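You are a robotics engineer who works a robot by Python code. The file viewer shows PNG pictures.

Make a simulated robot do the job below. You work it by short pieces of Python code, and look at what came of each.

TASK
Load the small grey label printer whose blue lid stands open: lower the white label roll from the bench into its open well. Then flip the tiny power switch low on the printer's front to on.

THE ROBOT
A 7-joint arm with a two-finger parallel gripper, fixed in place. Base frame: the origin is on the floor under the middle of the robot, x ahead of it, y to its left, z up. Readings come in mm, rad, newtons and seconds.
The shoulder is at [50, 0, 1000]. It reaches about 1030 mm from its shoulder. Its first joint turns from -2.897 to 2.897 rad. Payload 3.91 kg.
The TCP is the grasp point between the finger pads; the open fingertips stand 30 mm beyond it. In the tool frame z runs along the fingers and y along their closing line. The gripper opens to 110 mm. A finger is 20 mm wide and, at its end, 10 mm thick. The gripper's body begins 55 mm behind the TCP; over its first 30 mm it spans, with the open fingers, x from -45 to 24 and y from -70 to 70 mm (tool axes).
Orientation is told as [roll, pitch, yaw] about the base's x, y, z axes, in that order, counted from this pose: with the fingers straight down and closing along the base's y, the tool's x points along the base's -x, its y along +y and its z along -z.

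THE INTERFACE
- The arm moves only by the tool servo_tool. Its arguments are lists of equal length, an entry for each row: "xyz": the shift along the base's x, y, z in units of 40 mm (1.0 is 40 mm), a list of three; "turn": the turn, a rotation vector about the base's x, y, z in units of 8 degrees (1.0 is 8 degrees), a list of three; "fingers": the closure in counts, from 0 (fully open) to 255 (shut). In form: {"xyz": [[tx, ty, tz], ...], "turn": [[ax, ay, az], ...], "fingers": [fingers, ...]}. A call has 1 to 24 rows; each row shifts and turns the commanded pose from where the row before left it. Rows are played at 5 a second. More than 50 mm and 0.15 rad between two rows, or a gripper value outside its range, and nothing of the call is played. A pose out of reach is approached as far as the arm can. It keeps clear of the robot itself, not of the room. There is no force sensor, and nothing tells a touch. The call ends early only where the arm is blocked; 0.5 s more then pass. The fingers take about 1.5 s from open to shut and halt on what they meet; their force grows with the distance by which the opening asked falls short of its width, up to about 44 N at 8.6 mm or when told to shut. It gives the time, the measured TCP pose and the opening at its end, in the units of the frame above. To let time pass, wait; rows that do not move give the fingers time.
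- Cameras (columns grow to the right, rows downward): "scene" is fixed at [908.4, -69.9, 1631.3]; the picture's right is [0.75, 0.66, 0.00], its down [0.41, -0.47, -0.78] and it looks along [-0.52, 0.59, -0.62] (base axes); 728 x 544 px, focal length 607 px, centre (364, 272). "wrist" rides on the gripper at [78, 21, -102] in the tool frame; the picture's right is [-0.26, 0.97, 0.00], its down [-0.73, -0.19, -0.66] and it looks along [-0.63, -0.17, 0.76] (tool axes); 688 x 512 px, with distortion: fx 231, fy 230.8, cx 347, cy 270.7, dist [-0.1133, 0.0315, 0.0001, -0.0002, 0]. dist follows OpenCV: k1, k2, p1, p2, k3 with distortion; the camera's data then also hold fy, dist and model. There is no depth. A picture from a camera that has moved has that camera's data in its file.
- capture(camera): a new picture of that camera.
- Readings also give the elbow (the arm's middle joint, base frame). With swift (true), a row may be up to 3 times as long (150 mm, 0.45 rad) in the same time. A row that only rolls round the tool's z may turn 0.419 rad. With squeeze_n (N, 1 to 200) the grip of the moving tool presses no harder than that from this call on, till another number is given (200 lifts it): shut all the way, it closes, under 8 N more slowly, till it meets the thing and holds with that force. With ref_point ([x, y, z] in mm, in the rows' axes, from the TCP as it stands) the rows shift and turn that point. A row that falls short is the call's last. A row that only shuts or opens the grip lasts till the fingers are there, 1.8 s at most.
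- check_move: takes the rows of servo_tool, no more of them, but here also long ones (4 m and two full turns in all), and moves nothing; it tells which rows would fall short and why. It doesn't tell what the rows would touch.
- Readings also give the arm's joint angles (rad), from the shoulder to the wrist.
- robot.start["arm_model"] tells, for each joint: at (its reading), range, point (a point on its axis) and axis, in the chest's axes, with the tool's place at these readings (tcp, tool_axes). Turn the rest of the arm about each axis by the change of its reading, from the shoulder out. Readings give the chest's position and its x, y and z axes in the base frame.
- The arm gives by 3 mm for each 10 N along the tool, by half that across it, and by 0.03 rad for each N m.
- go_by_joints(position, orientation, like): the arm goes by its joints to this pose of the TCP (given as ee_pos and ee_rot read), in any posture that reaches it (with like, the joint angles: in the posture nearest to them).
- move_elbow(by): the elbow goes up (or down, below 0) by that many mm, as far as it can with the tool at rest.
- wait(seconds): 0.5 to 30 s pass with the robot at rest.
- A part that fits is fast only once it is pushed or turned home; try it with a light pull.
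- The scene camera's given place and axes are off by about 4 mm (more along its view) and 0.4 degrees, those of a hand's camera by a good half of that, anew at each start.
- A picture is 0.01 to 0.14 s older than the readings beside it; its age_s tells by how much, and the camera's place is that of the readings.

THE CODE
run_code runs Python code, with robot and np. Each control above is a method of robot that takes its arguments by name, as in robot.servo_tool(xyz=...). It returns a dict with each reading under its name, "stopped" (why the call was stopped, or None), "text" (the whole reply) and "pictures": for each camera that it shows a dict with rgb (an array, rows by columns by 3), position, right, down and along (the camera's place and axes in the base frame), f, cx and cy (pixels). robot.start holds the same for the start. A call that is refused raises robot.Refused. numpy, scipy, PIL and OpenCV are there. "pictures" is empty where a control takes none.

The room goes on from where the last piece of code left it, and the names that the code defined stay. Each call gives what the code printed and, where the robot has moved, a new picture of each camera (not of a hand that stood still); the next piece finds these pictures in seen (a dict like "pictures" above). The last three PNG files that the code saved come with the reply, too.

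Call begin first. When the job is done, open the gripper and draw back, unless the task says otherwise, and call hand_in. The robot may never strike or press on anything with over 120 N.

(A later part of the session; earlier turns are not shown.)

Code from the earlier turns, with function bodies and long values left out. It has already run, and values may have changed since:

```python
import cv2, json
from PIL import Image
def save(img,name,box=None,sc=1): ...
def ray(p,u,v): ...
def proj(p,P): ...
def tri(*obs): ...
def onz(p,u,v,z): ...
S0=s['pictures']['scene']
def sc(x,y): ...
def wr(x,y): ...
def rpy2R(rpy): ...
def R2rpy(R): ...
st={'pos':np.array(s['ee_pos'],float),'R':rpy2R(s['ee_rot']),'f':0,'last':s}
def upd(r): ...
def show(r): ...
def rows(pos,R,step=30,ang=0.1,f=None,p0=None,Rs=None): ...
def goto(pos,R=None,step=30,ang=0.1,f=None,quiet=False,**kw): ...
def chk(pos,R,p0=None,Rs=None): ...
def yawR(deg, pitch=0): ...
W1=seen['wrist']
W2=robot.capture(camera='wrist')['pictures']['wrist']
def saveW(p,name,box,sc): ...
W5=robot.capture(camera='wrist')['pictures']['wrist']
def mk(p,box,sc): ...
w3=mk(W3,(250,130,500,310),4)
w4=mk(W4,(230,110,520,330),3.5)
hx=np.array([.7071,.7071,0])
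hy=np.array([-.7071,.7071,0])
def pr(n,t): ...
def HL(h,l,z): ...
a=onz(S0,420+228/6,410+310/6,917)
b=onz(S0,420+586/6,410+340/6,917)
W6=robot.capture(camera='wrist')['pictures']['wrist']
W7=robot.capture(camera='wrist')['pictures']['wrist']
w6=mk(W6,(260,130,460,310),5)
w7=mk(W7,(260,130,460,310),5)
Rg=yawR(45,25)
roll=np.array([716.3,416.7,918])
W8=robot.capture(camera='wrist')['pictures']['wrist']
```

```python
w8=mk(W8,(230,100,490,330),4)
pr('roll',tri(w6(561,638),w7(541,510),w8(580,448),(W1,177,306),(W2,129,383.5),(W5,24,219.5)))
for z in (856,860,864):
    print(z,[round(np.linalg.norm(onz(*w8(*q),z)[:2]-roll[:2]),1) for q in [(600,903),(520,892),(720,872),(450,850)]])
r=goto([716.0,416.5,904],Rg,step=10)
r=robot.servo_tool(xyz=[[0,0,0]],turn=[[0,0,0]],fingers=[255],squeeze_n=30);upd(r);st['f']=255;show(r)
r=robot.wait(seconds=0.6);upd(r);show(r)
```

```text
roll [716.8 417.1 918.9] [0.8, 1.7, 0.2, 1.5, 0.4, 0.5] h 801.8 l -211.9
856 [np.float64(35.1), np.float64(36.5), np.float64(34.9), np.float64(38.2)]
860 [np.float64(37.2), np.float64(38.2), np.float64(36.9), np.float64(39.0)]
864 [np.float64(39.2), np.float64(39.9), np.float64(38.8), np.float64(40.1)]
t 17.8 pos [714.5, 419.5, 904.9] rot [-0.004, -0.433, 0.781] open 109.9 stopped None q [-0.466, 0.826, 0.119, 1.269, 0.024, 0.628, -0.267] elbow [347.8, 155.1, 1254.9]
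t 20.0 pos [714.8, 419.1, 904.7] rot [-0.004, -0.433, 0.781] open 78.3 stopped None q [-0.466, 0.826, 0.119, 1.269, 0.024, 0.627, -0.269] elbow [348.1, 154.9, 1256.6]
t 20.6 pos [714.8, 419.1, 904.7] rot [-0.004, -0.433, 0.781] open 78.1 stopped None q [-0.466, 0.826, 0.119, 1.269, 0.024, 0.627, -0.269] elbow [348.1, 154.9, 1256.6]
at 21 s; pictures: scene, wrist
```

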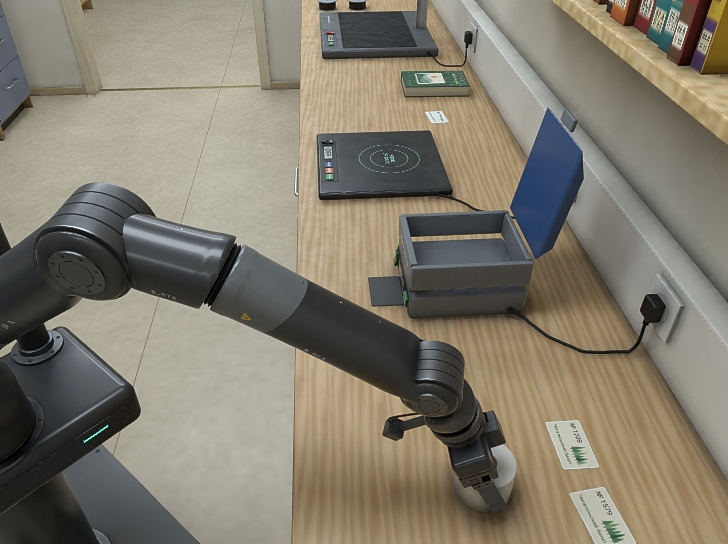

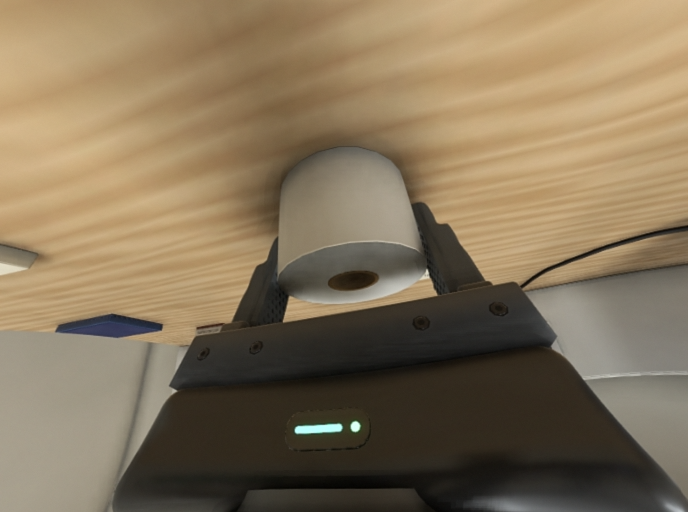

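```python
WG=seen['wrist']
r=goto([714.8,419.1,930],Rg,step=8,quiet=True)
r=goto([700,410,1065],Rg,step=20)
```

```text
t 23.8 pos [701.2, 409.7, 1067.3] rot [0.005, -0.433, 0.785] open 78.1 stopped None q [-0.454, 0.658, 0.136, 1.155, 0.028, 0.911, -0.255] elbow [306.4, 129.5, 1309.6]
at 24 s; pictures: scene, wrist
```

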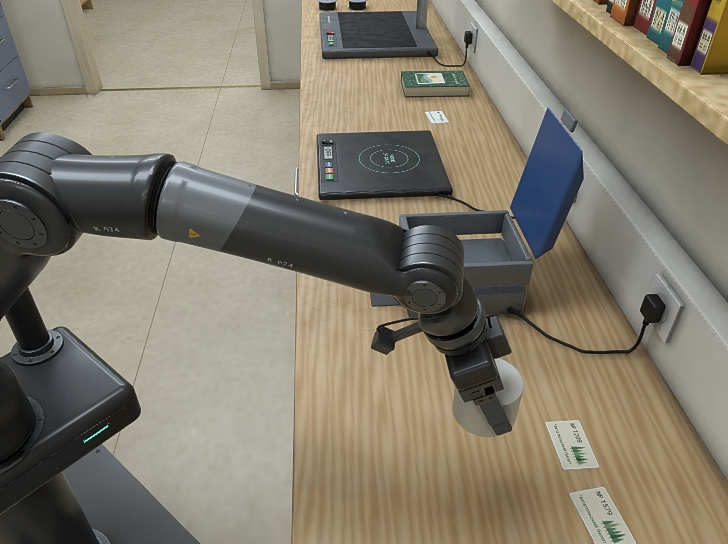

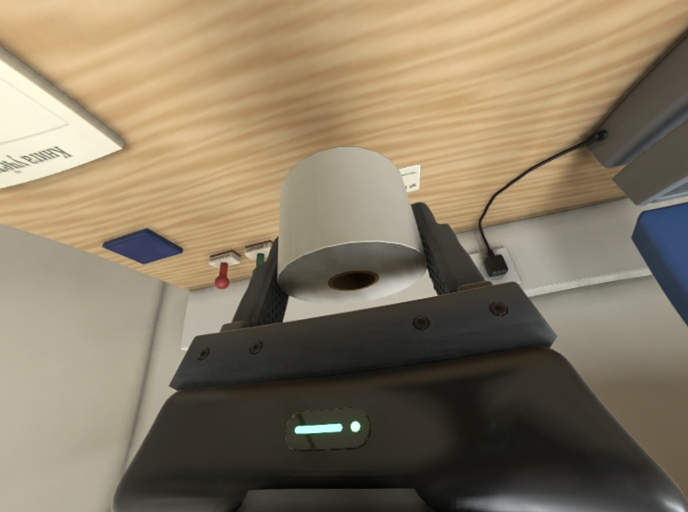

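```python
r=goto(HL(800,229.5,1062),Rg,step=25,quiet=True)
r=goto(HL(851,229.5,1050),Rg,step=15)
print(st['pos']@hx,st['pos']@hy)
W9=robot.capture(camera='wrist')['pictures']['wrist']
saveW(W9,'a.png',(150,20,560,330),2.5)
S9=robot.capture(camera='scene')['pictures']['scene']
save(S9['rgb'],'b.png',(350,90,610,340),4)
```

```text
t 29.4 pos [438.0, 764.1, 1051.5] rot [-0.004, -0.44, 0.78] open 78.1 stopped None q [-1.136, 1.005, 0.002, 0.55, -0.166, 1.176, 0.389] elbow [207.2, 338.7, 1191.2]
850.00491 230.58531
at 29 s; pictures: scene, wrist, a.png, b.png
```

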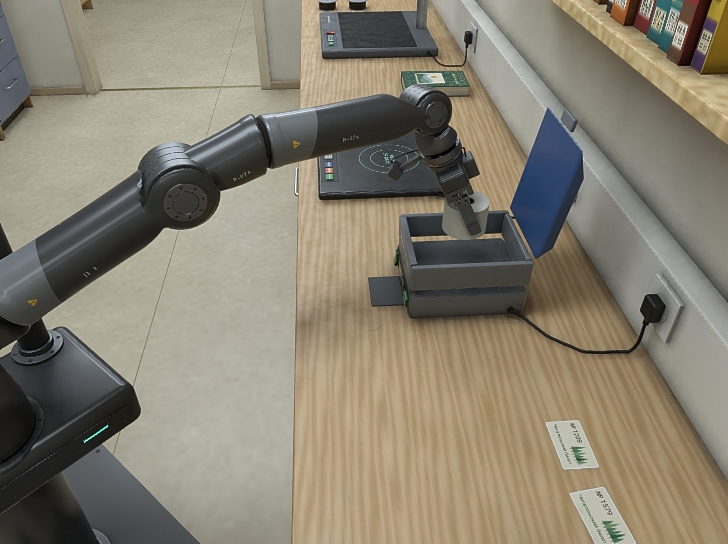

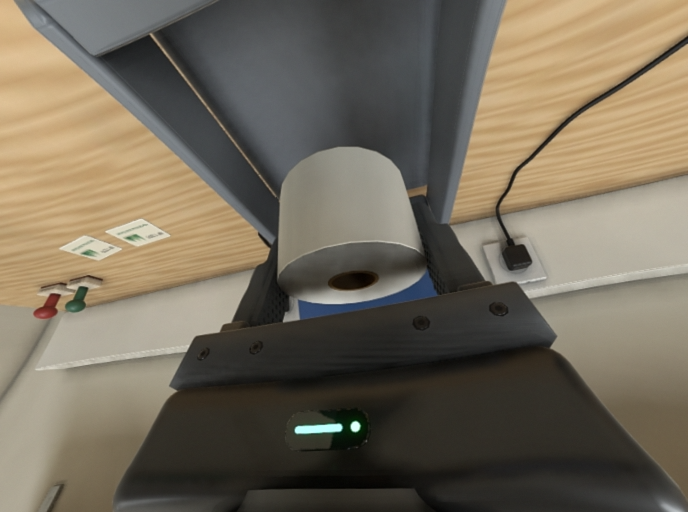

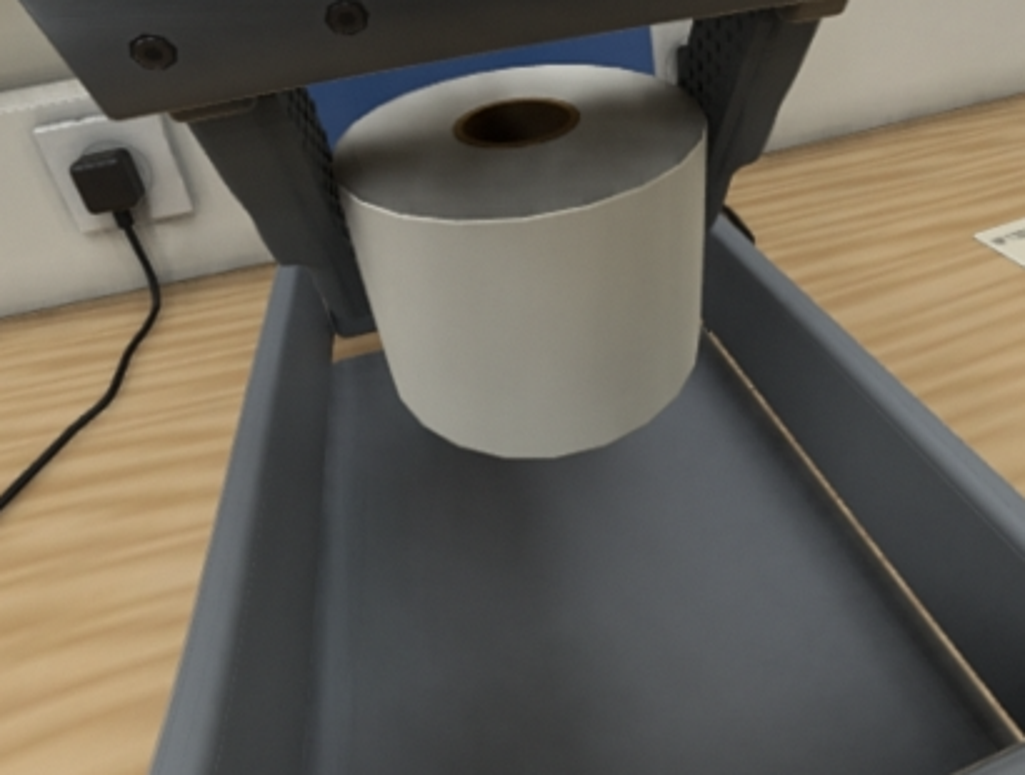

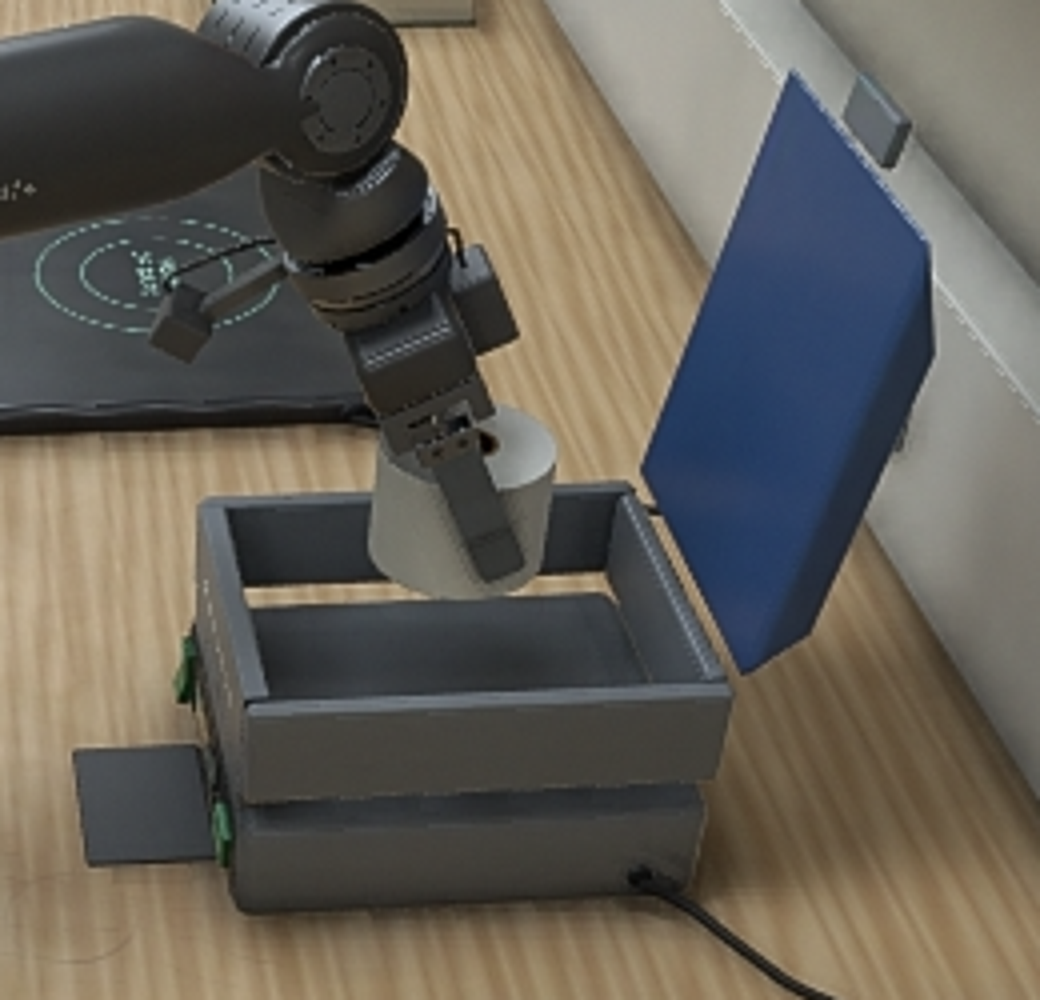

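```python
def rel(d,n=1,f=None,turn=(0,0,0),**kw):
    f=st['f'] if f is None else f; st['f']=f
    r=robot.servo_tool(xyz=[(np.array(d,float)/n/40).tolist()]*n,turn=[(np.array(turn,float)/n/8).tolist()]*n,fingers=[f]*n,**kw);upd(r);return r
def hl(): return np.array([st['pos']@hx,st['pos']@hy,st['pos'][2]])
r=rel([0,0,-45],5);print(hl(),r['ee_rot'],r['stopped'])
r=rel([0,0,-24],5);print(hl(),r['ee_rot'],r['stopped'])
W10=robot.capture(camera='wrist')['pictures']['wrist']
saveW(W10,'a.png',(150,20,560,330),2.5)
S9=robot.capture(camera='scene')['pictures']['scene']
save(S9['rgb'],'b.png',(350,130,560,340),5)
```

```text
[ 850.6  228.5 1006.6] [-0.004, -0.44, 0.78] None
[851.3 230.7 982.1] [-0.004, -0.44, 0.78] None
at 32 s; pictures: scene, wrist, a.png, b.png
```

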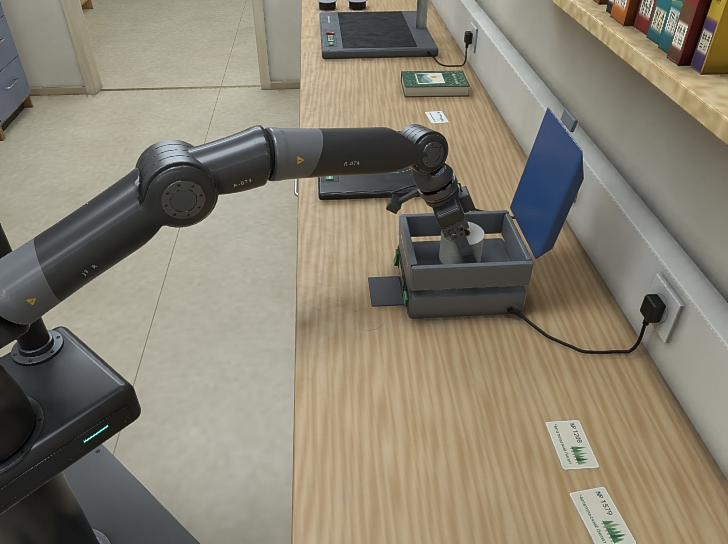

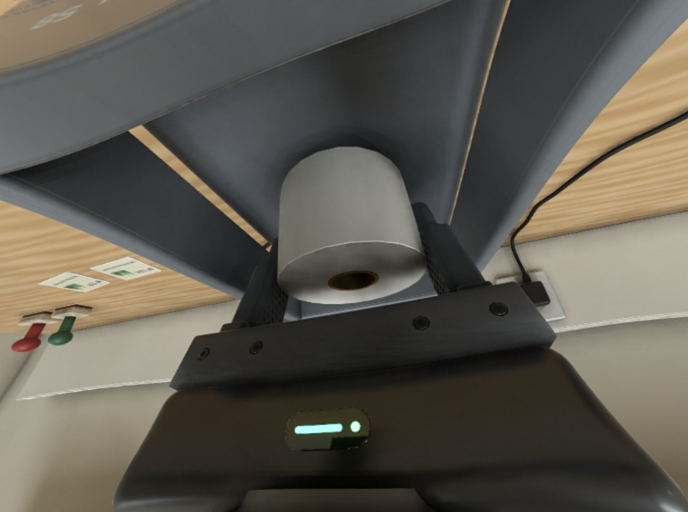

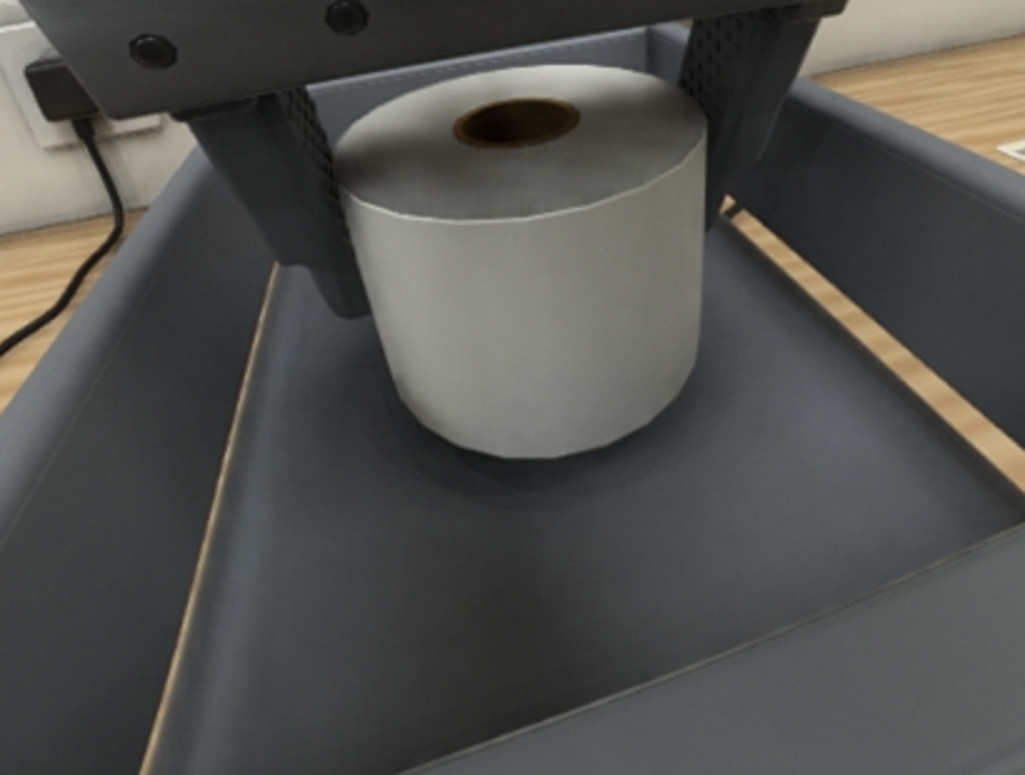

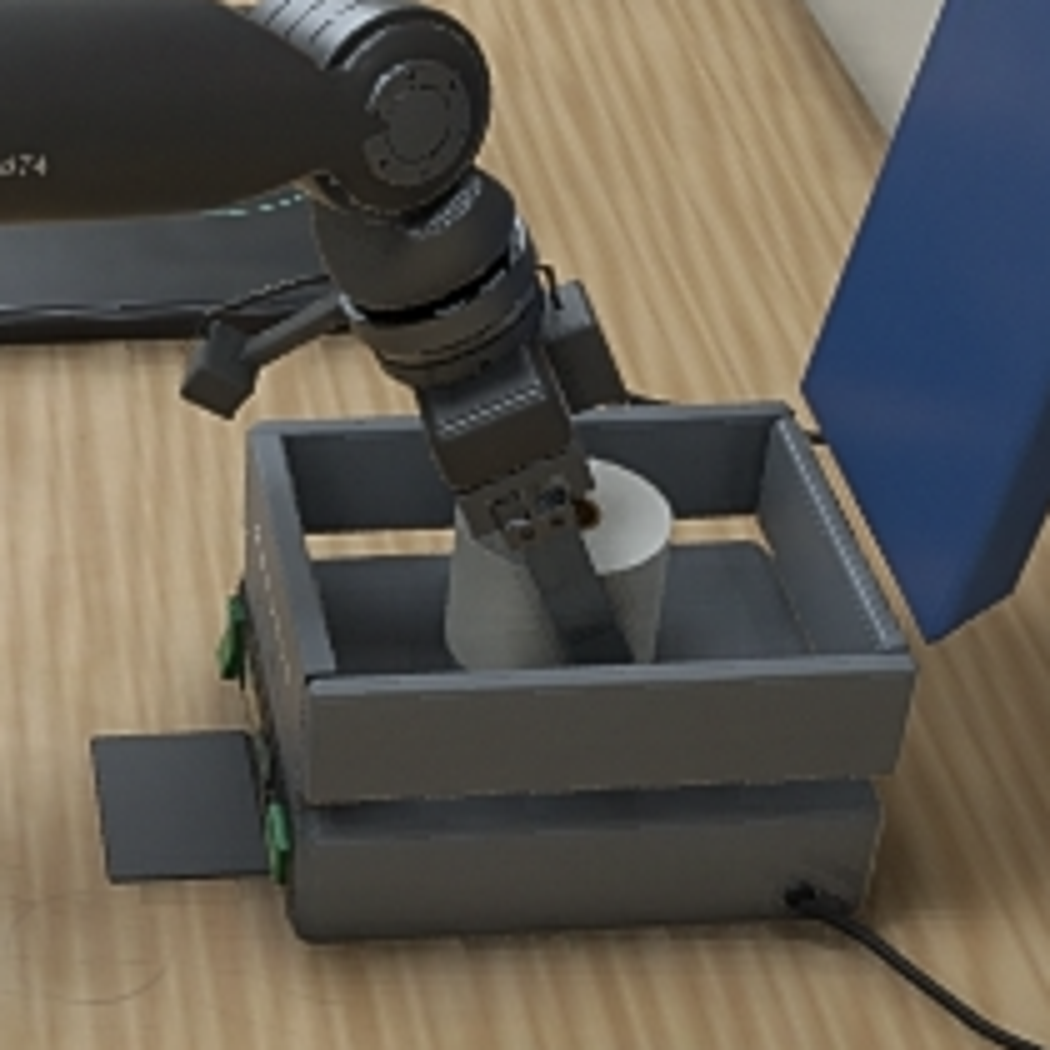

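```python
ref=cv2.cvtColor(W10['rgb'],cv2.COLOR_RGB2GRAY).astype(np.float32)
def rollshift(p):
    g=cv2.cvtColor(p['rgb'],cv2.COLOR_RGB2GRAY).astype(np.float32)
    T=ref[266:294,322:384];m=cv2.matchTemplate(g[256:304,312:394],T,cv2.TM_CCOEFF_NORMED)
    _,mx,_,(x,y)=cv2.minMaxLoc(m)
    def sub(a,b,c): return 0.5*(a-c)/(a-2*b+c)
    return round(x-10+sub(*m[y,x-1:x+2]),2),round(y-10+sub(*m[y-1:y+2,x]),2),round(mx,2)
z0=st['pos'][2];cum=0
for i in range(9):
    r=rel([0,0,-3],1);cum-=3
    r=robot.wait(seconds=0.5);upd(r)
    p=robot.capture(camera='wrist')['pictures']['wrist']
    lag=st['pos'][2]-(z0+cum);sh=rollshift(p)
    print(hl(),r['ee_rot'],'lag',round(lag,1),sh,r['opening'],r['stopped'])
    if lag>2.0 or abs(sh[1])>1.0: break
saveW(p,'a.png',(150,20,560,330),2.5)
```

```text
[849.9 229.4 979.4] [-0.004, -0.44, 0.78] lag 0.3 (np.float32(0.0), np.float32(0.04), 1.0) 78.1 None
[849.9 229.7 977. ] [-0.004, -0.44, 0.78] lag 0.9 (np.float32(-0.01), np.float32(0.06), 1.0) 78.1 None
[850.1 229.2 974. ] [-0.004, -0.44, 0.78] lag 0.9 (np.float32(0.02), np.float32(0.04), 1.0) 78.1 None
[851.  228.9 969.9] [-0.004, -0.44, 0.78] lag -0.2 (np.float32(0.02), np.float32(0.03), 1.0) 78.1 None
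[850.7 228.6 966.9] [-0.004, -0.44, 0.78] lag -0.2 (np.float32(-0.01), np.float32(0.06), 1.0) 78.1 None
[851.6 229.5 966.8] [-0.004, -0.438, 0.78] lag 2.7 (np.float32(-0.01), np.float32(0.05), 1.0) 78.1 None
at 38 s; pictures: scene, wrist, a.png
```

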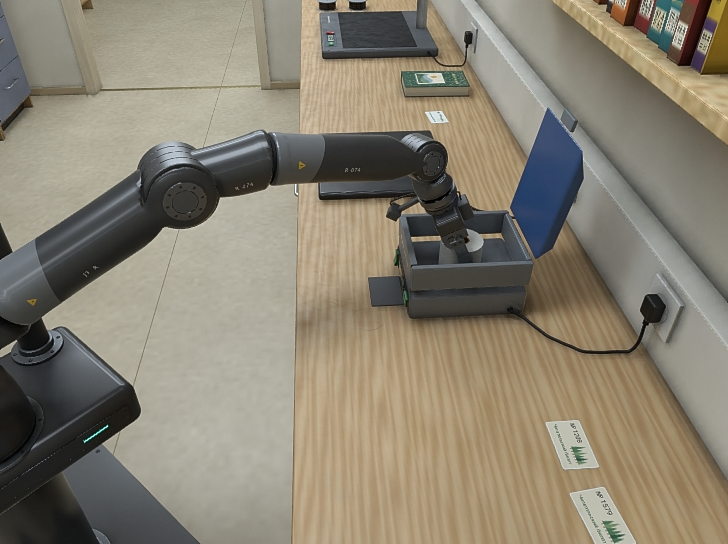

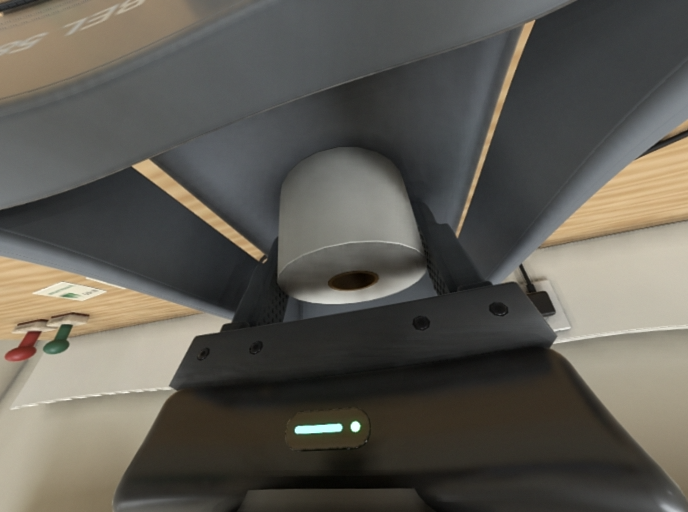

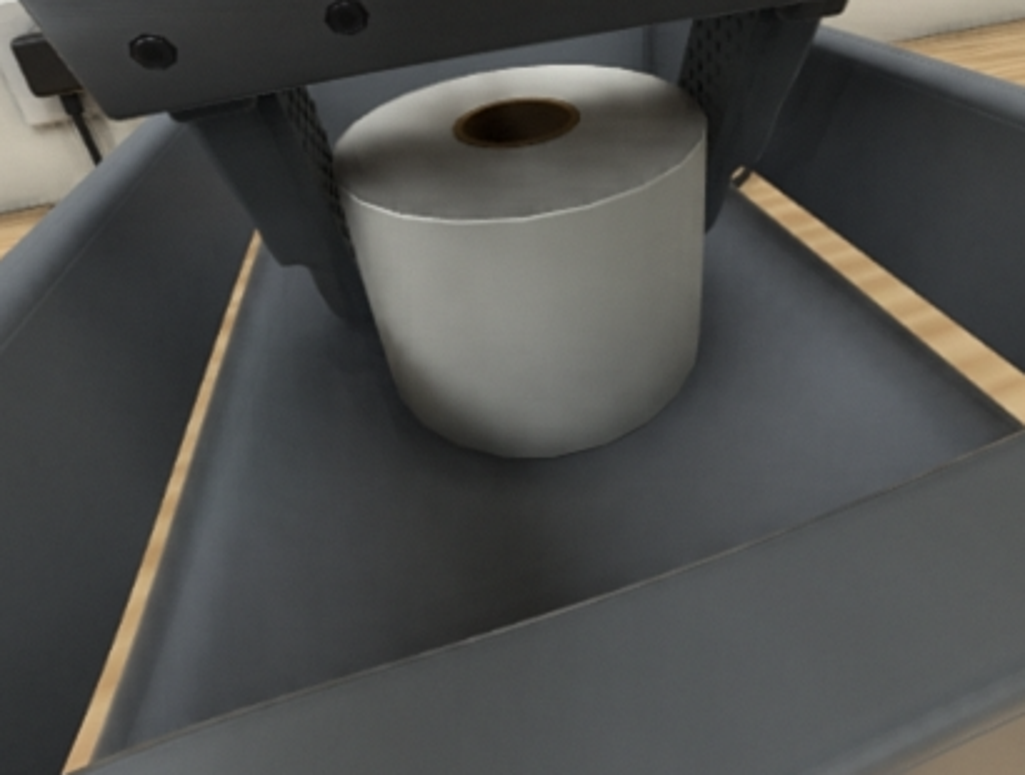

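```python
r=rel([0,0,-2],1);cum-=2
r=robot.wait(seconds=0.5);upd(r)
p=robot.capture(camera='wrist')['pictures']['wrist']
print(hl(),r['ee_rot'],'lag',round(st['pos'][2]-(z0+cum),1),rollshift(p),r['opening'],r['stopped'])
S9=robot.capture(camera='scene')['pictures']['scene']
save(S9['rgb'],'b.png',(350,130,560,340),5)
```

```text
[850.4 230.6 964.7] [-0.003, -0.435, 0.782] lag 2.6 (np.float32(0.02), np.float32(0.05), 1.0) 78.1 None
at 39 s; pictures: scene, wrist, b.png
```

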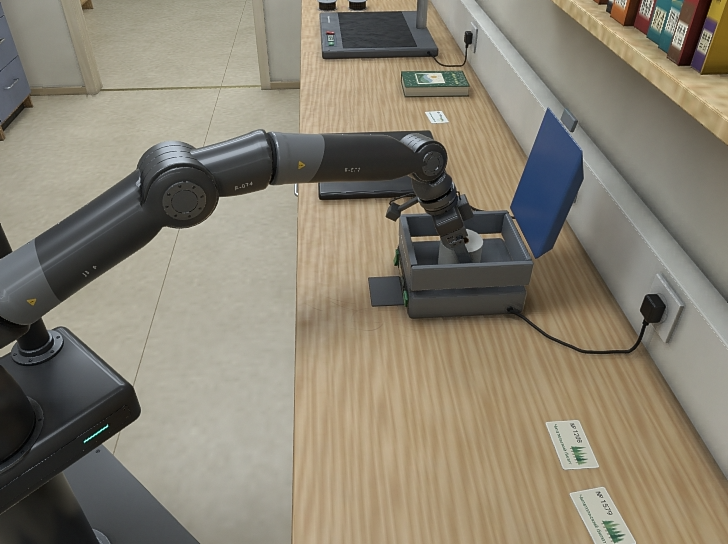

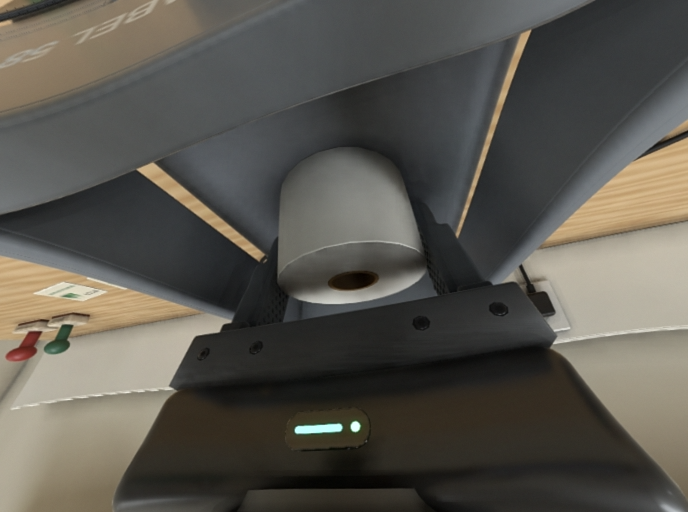

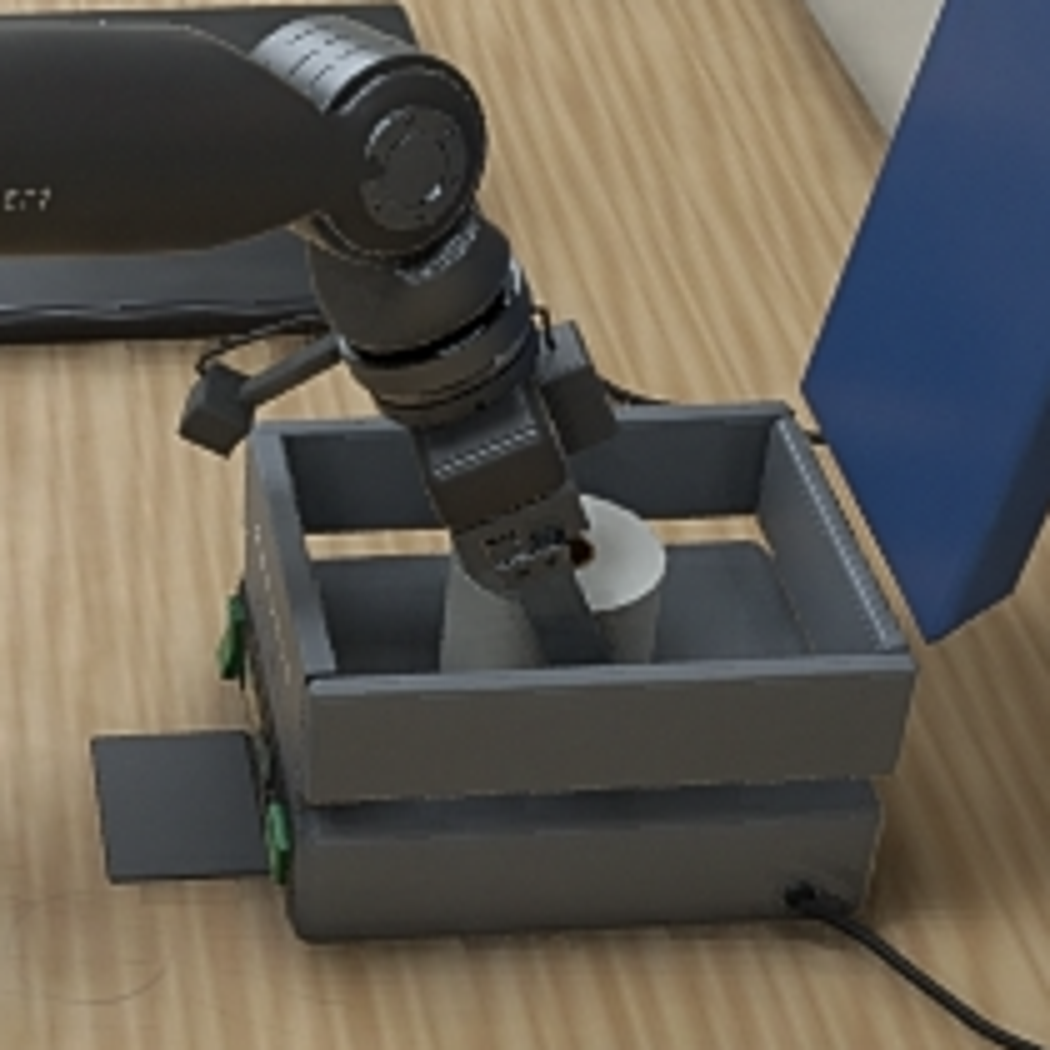

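```python
pa=p
r=rel([0,0,-2],1);cum-=2
r=robot.wait(seconds=0.5);upd(r)
p=robot.capture(camera='wrist')['pictures']['wrist']
print(hl(),r['ee_rot'],'lag',round(st['pos'][2]-(z0+cum),1),rollshift(p),r['opening'],r['stopped'])
def flow(pa,pb,u,v,w=14):
    ga=cv2.cvtColor(pa['rgb'],cv2.COLOR_RGB2GRAY).astype(np.float32);gb=cv2.cvtColor(pb['rgb'],cv2.COLOR_RGB2GRAY).astype(np.float32)
    m=cv2.matchTemplate(gb[v-w-10:v+w+10,u-w-10:u+w+10],ga[v-w:v+w,u-w:u+w],cv2.TM_CCOEFF_NORMED)
    _,mx,_,(x,y)=cv2.minMaxLoc(m)
    sub=lambda a,b,c:0.5*(a-c)/(a-2*b+c)
    return round(float(x-10+sub(*m[y,x-1:x+2])),2),round(float(y-10+sub(*m[y-1:y+2,x])),2),round(mx,2)
for u,v in [(146,168),(523,37),(262,256),(66,290)]: print((u,v),flow(pa,p,u,v))
```

```text
[850.4 230.6 964.7] [-0.003, -0.435, 0.782] lag 4.6 (np.float32(0.03), np.float32(0.05), 1.0) 78.1 None
(146, 168) (-0.0, 0.04, 1.0)
(523, 37) (0.01, 0.03, 1.0)
(262, 256) (-0.03, 0.06, 1.0)
(66, 290) (0.04, 0.06, 0.99)
at 40 s; pictures: scene, wrist
```

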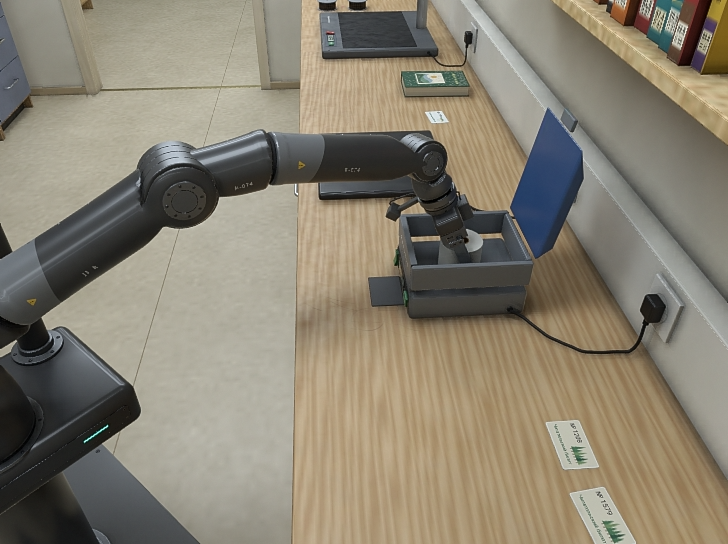

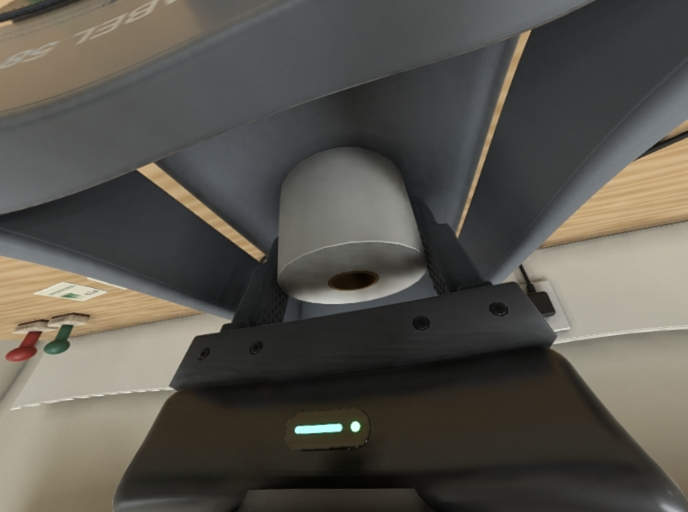

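```python
r=rel([0,0,3.5],1);print(hl())
r=rel([0,0,0],1,f=32);print(hl(),r['opening'])
r=robot.wait(seconds=0.6);upd(r);print(hl(),r['opening'])
if r['opening']>90:
    r=rel([0,0,30],4);print(hl())
    r=rel(HL(-15,0,65),4);print(hl(),r['stopped'])
S9=robot.capture(camera='scene')['pictures']['scene']
save(S9['rgb'],'b.png',(350,130,560,340),5)
```

```text
[850.6 230.7 964.7]
[849.5 229.7 962.6] 96.0
[849.5 229.7 962.8] 96.0
[849.9 230.  994.3]
[ 835.2  229.5 1058.5] None
at 44 s; pictures: scene, wrist, b.png
```

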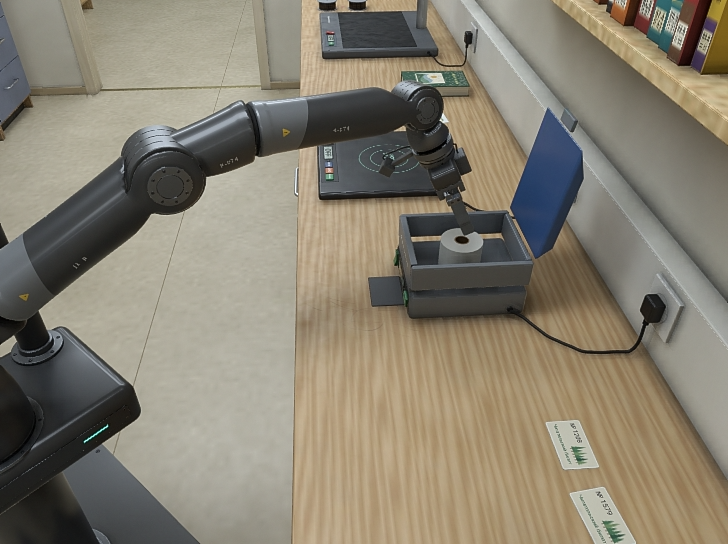

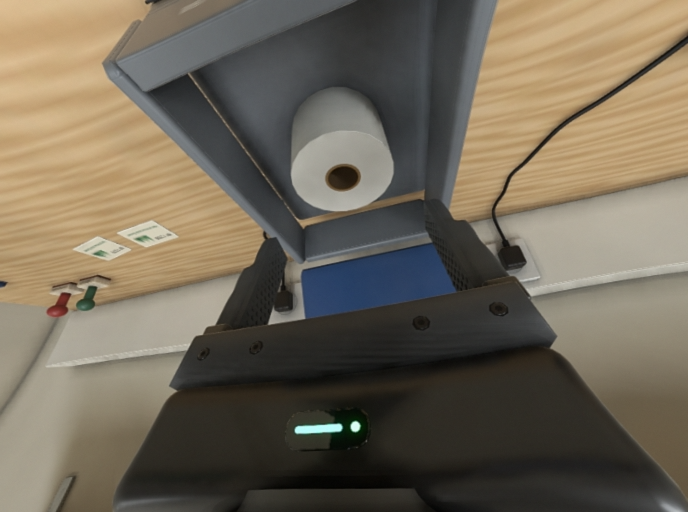

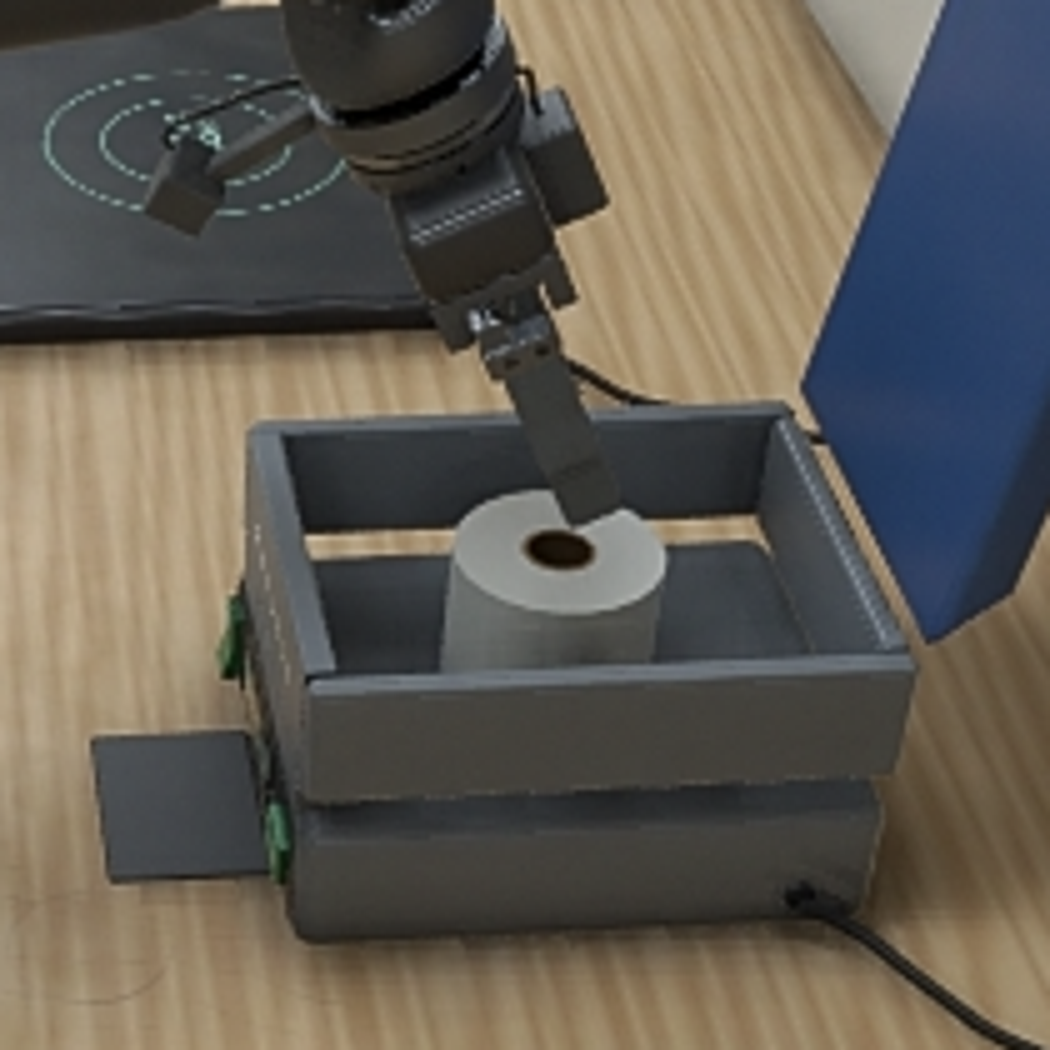

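```python
Rp=yawR(45,40)
r=goto(HL(650,285,1060),yawR(45,30),step=30)
r=rel([0,0,0],1,f=255);print(r['opening'])
chk(HL(660,296,925),Rp);chk(HL(712,296,900),Rp)
r=goto(HL(660,296,930),Rp,step=20);print(hl())
W11=robot.capture(camera='wrist')['pictures']['wrist']
saveW(W11,'a.png',(270,150,450,310),6)
```

```text
t 46.1 pos [259.3, 661.2, 1058.0] rot [-0.003, -0.521, 0.786] open 96.0 stopped None q [-1.41, 0.461, -0.094, 1.517, -0.335, 0.744, 0.75] elbow [88.2, 215.7, 1358.7]
0.0
every row is in reach
every row is in reach
t 51.7 pos [256.7, 675.3, 933.3] rot [0.004, -0.701, 0.788] open 0.0 stopped None q [-1.653, 0.62, -0.374, 1.712, -0.6, 0.3, 1.15] elbow [40.6, 273.9, 1320.3]
[659.  296.  933.3]
at 52 s; pictures: scene, wrist, a.png
```

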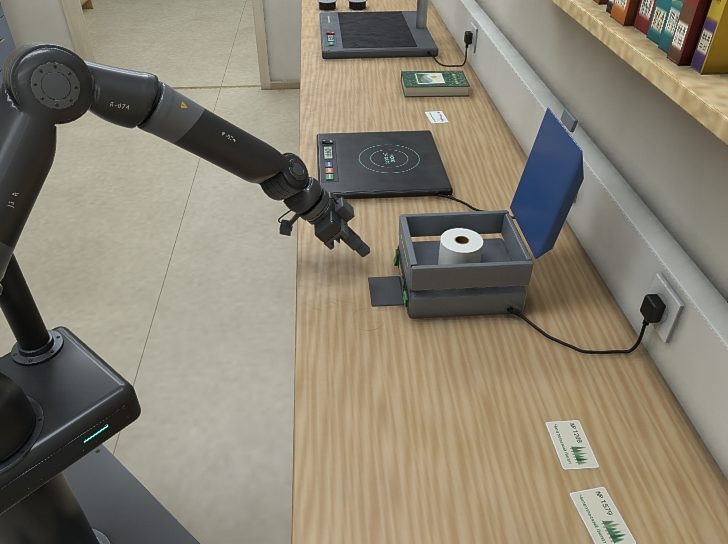

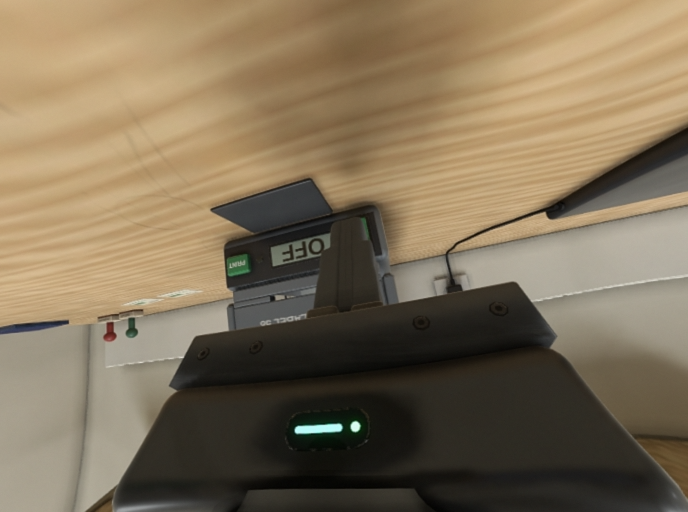

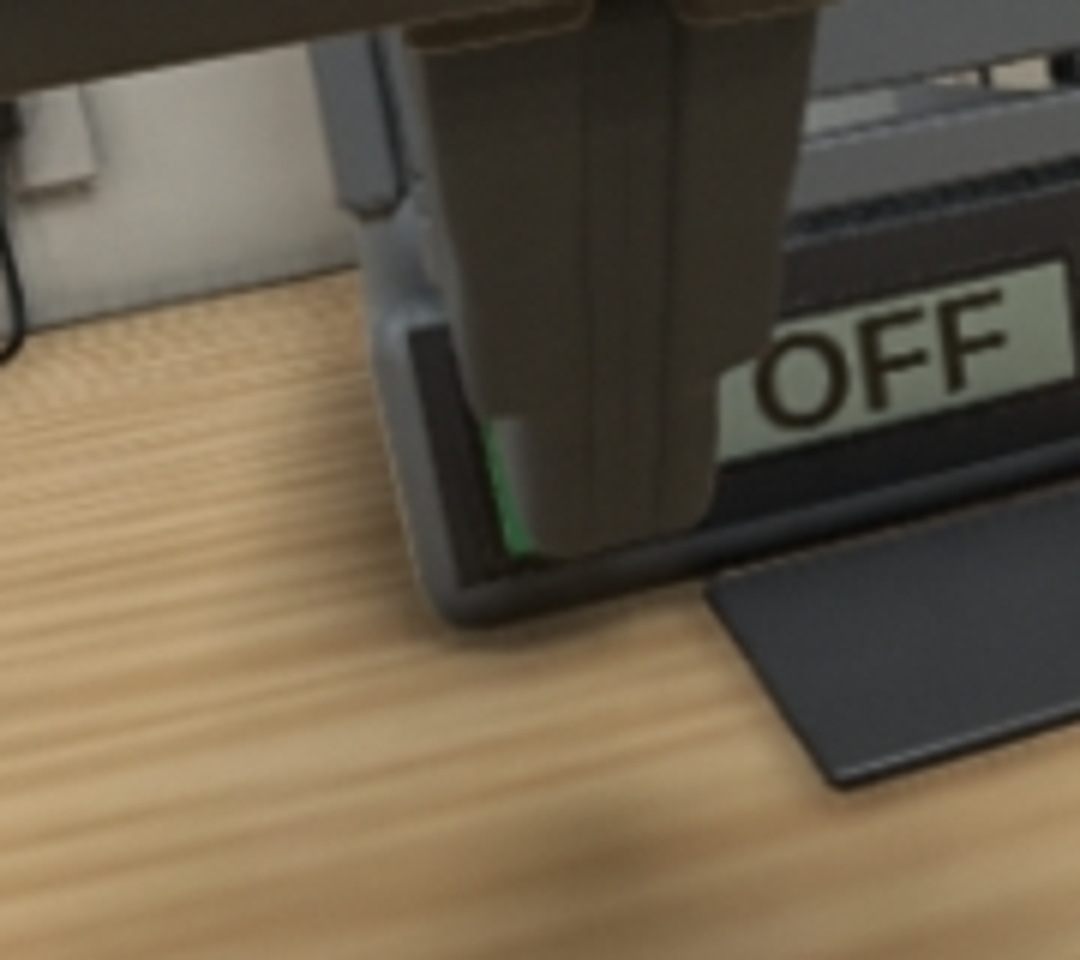

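```python
r=goto(HL(670,245,920),Rp,step=15,quiet=True);print(hl())
W12=robot.capture(camera='wrist')['pictures']['wrist']
r=goto(HL(670,345,920),Rp,step=15,quiet=True);print(hl())
W13=robot.capture(camera='wrist')['pictures']['wrist']
Ic=np.array([308.8,727.6,885.1])
bx=[]
for p,n in((W12,'a.png'),(W13,'b.png')):
    u,v=proj(p,Ic+[0,0,8]).astype(int);b=(u-45,v-45,u+45,v+45);bx.append(b);print(b);saveW(p,n,b,10)
```

```text
[670.  244.7 920.1]
[672.  344.8 920.1]
(np.int64(374), np.int64(184), np.int64(464), np.int64(274))
(np.int64(260), np.int64(209), np.int64(350), np.int64(299))
at 55 s; pictures: scene, wrist, a.png, b.png
```

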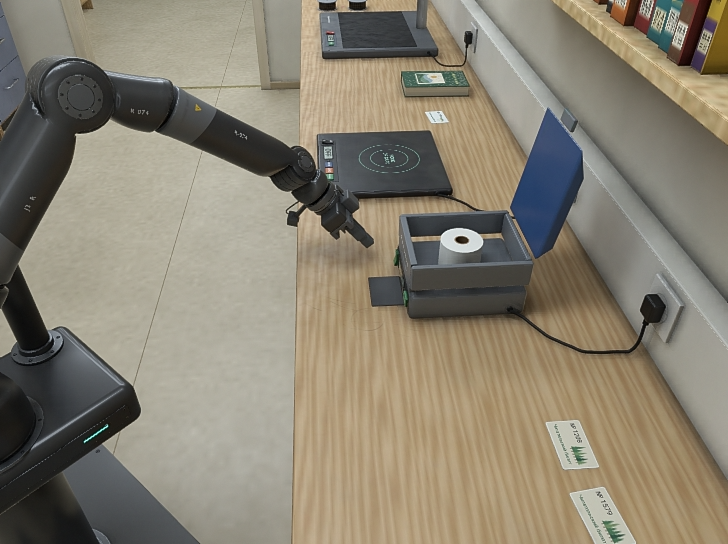

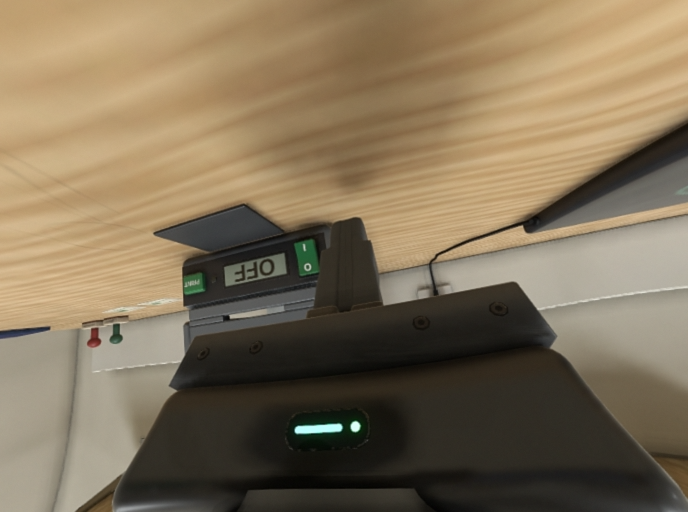

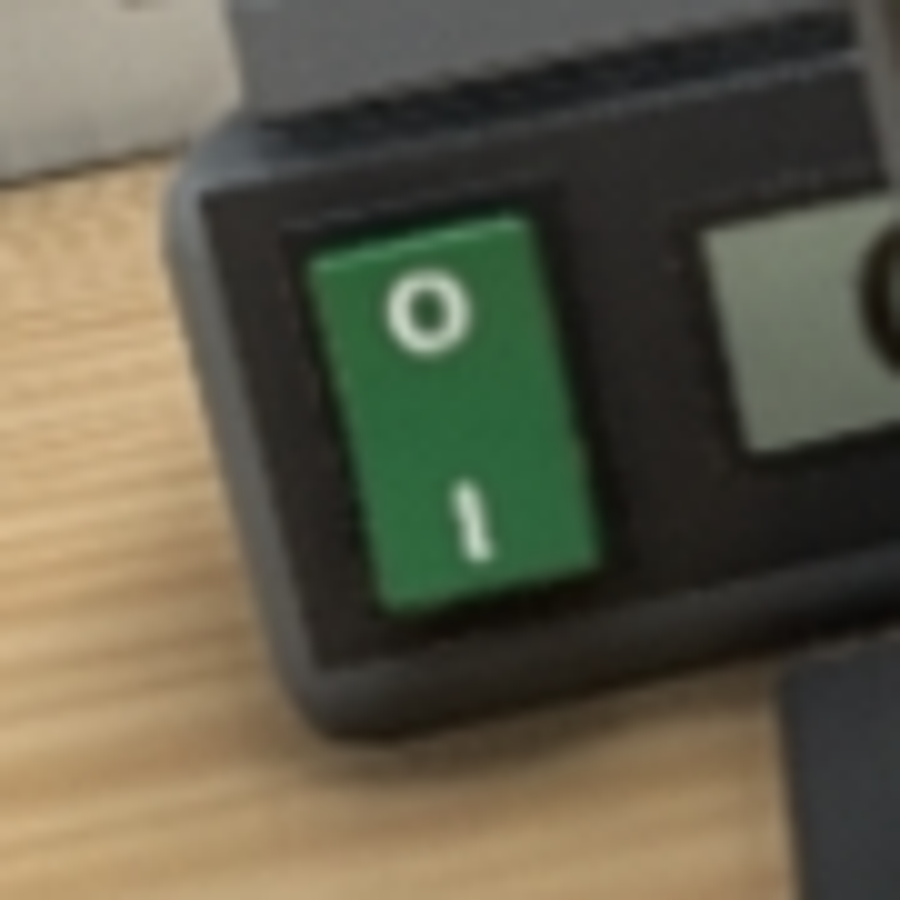

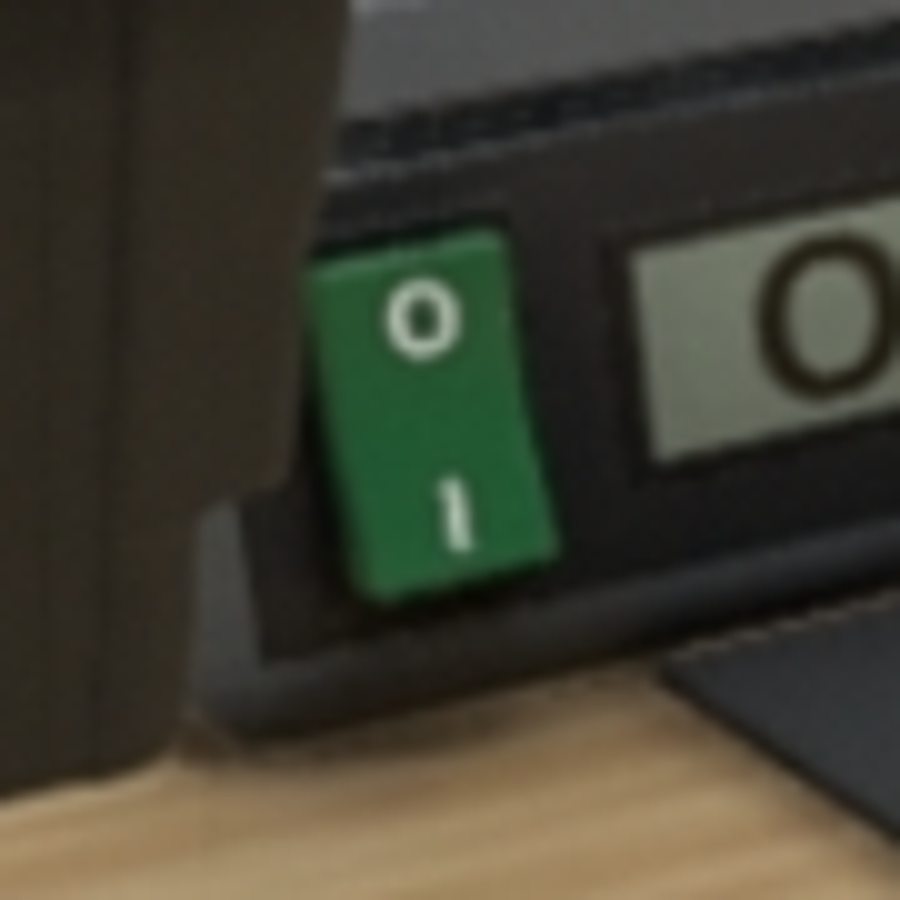

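```python
a=mk(W12,bx[0],10);b=mk(W13,bx[1],10)
pr('O',tri(a(428,312),b(423,320)))
pr('I',tri(a(472,521),b(455,514)))
pr('O all',tri(a(428,312),b(423,320),w3(291,254),w4(426,602)))
pr('I all',tri(a(472,521),b(455,514),w3(307,321),w4(437,640)))
pr('BR',tri(a(598,566),b(560,553)))
pr('BL',tri(a(388,612),b(378,602)))
pr('TR',tri(a(530,220),b(505,238)))
pr('disp TL',tri(a(700,235),b(630,252)))
pr('disp BL',tri(a(752,455),b(657,464)))
pr('panel BL',tri(a(318,672),b(265,662)))
pr('tray back L',tri(a(778,678),b(660,668)))
# fingertip overlay
im=cv2.resize(W13['rgb'][190:330,300:400],None,fx=7,fy=7,interpolation=cv2.INTER_CUBIC).copy()
for x in(10,-10):
  for y in(-10,0,10):
    P=st['pos']+st['R']@np.array([x,y,30.]);u,v=proj(W13,P);print(x,y,u,v)
    cv2.circle(im,(int((u+.5-300)*7),int((v+.5-190)*7)),4,(255,0,0) if x>0 else (0,255,255),-1)
Image.fromarray(im).rotate(180).save('a.png')
```

```text
O [311.3 728.9 903.5] [0.3, 0.3] h 735.5 l 295.3
I [309.9 727.6 885.8] [0.3, 0.3] h 733.6 l 295.3
O all [310.1 728.5 903.6] [0.8, 0.5, 0.9, 0.5] h 734.4 l 295.9
I all [308.6 727.1 886. ] [0.8, 0.5, 0.9, 0.3] h 732.4 l 295.9
BR [316.  720.5 880. ] [0.4, 0.4] h 732.9 l 286.1
BL [303.8 733.3 879.5] [0.2, 0.2] h 733.3 l 303.7
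TR [319.4 723.6 909. ] [0.3, 0.3] h 737.5 l 285.8
disp TL [330.9 716.2 904.4] [0.5, 0.5] h 740.4 l 272.4
disp BL [331.5 716.2 883.8] [0.2, 0.2] h 740.8 l 272.0
panel BL [303.8 745.8 872.7] [0.5, 0.5] h 742.2 l 312.6
tray back L [330.3 717.6 863.2] [0.5, 0.5] h 741.0 l 273.8
10 -10 332.1793291880691 222.86285882723138
10 0 346.9093761213319 219.32508661568156
10 10 361.95731591905496 215.76213671247984
-10 -10 340.6027904791424 246.98752258708737
-10 0 354.321334463058 243.96668302014322
-10 10 368.30434745946286 240.90928639387164
at 55 s; pictures: a.png
```

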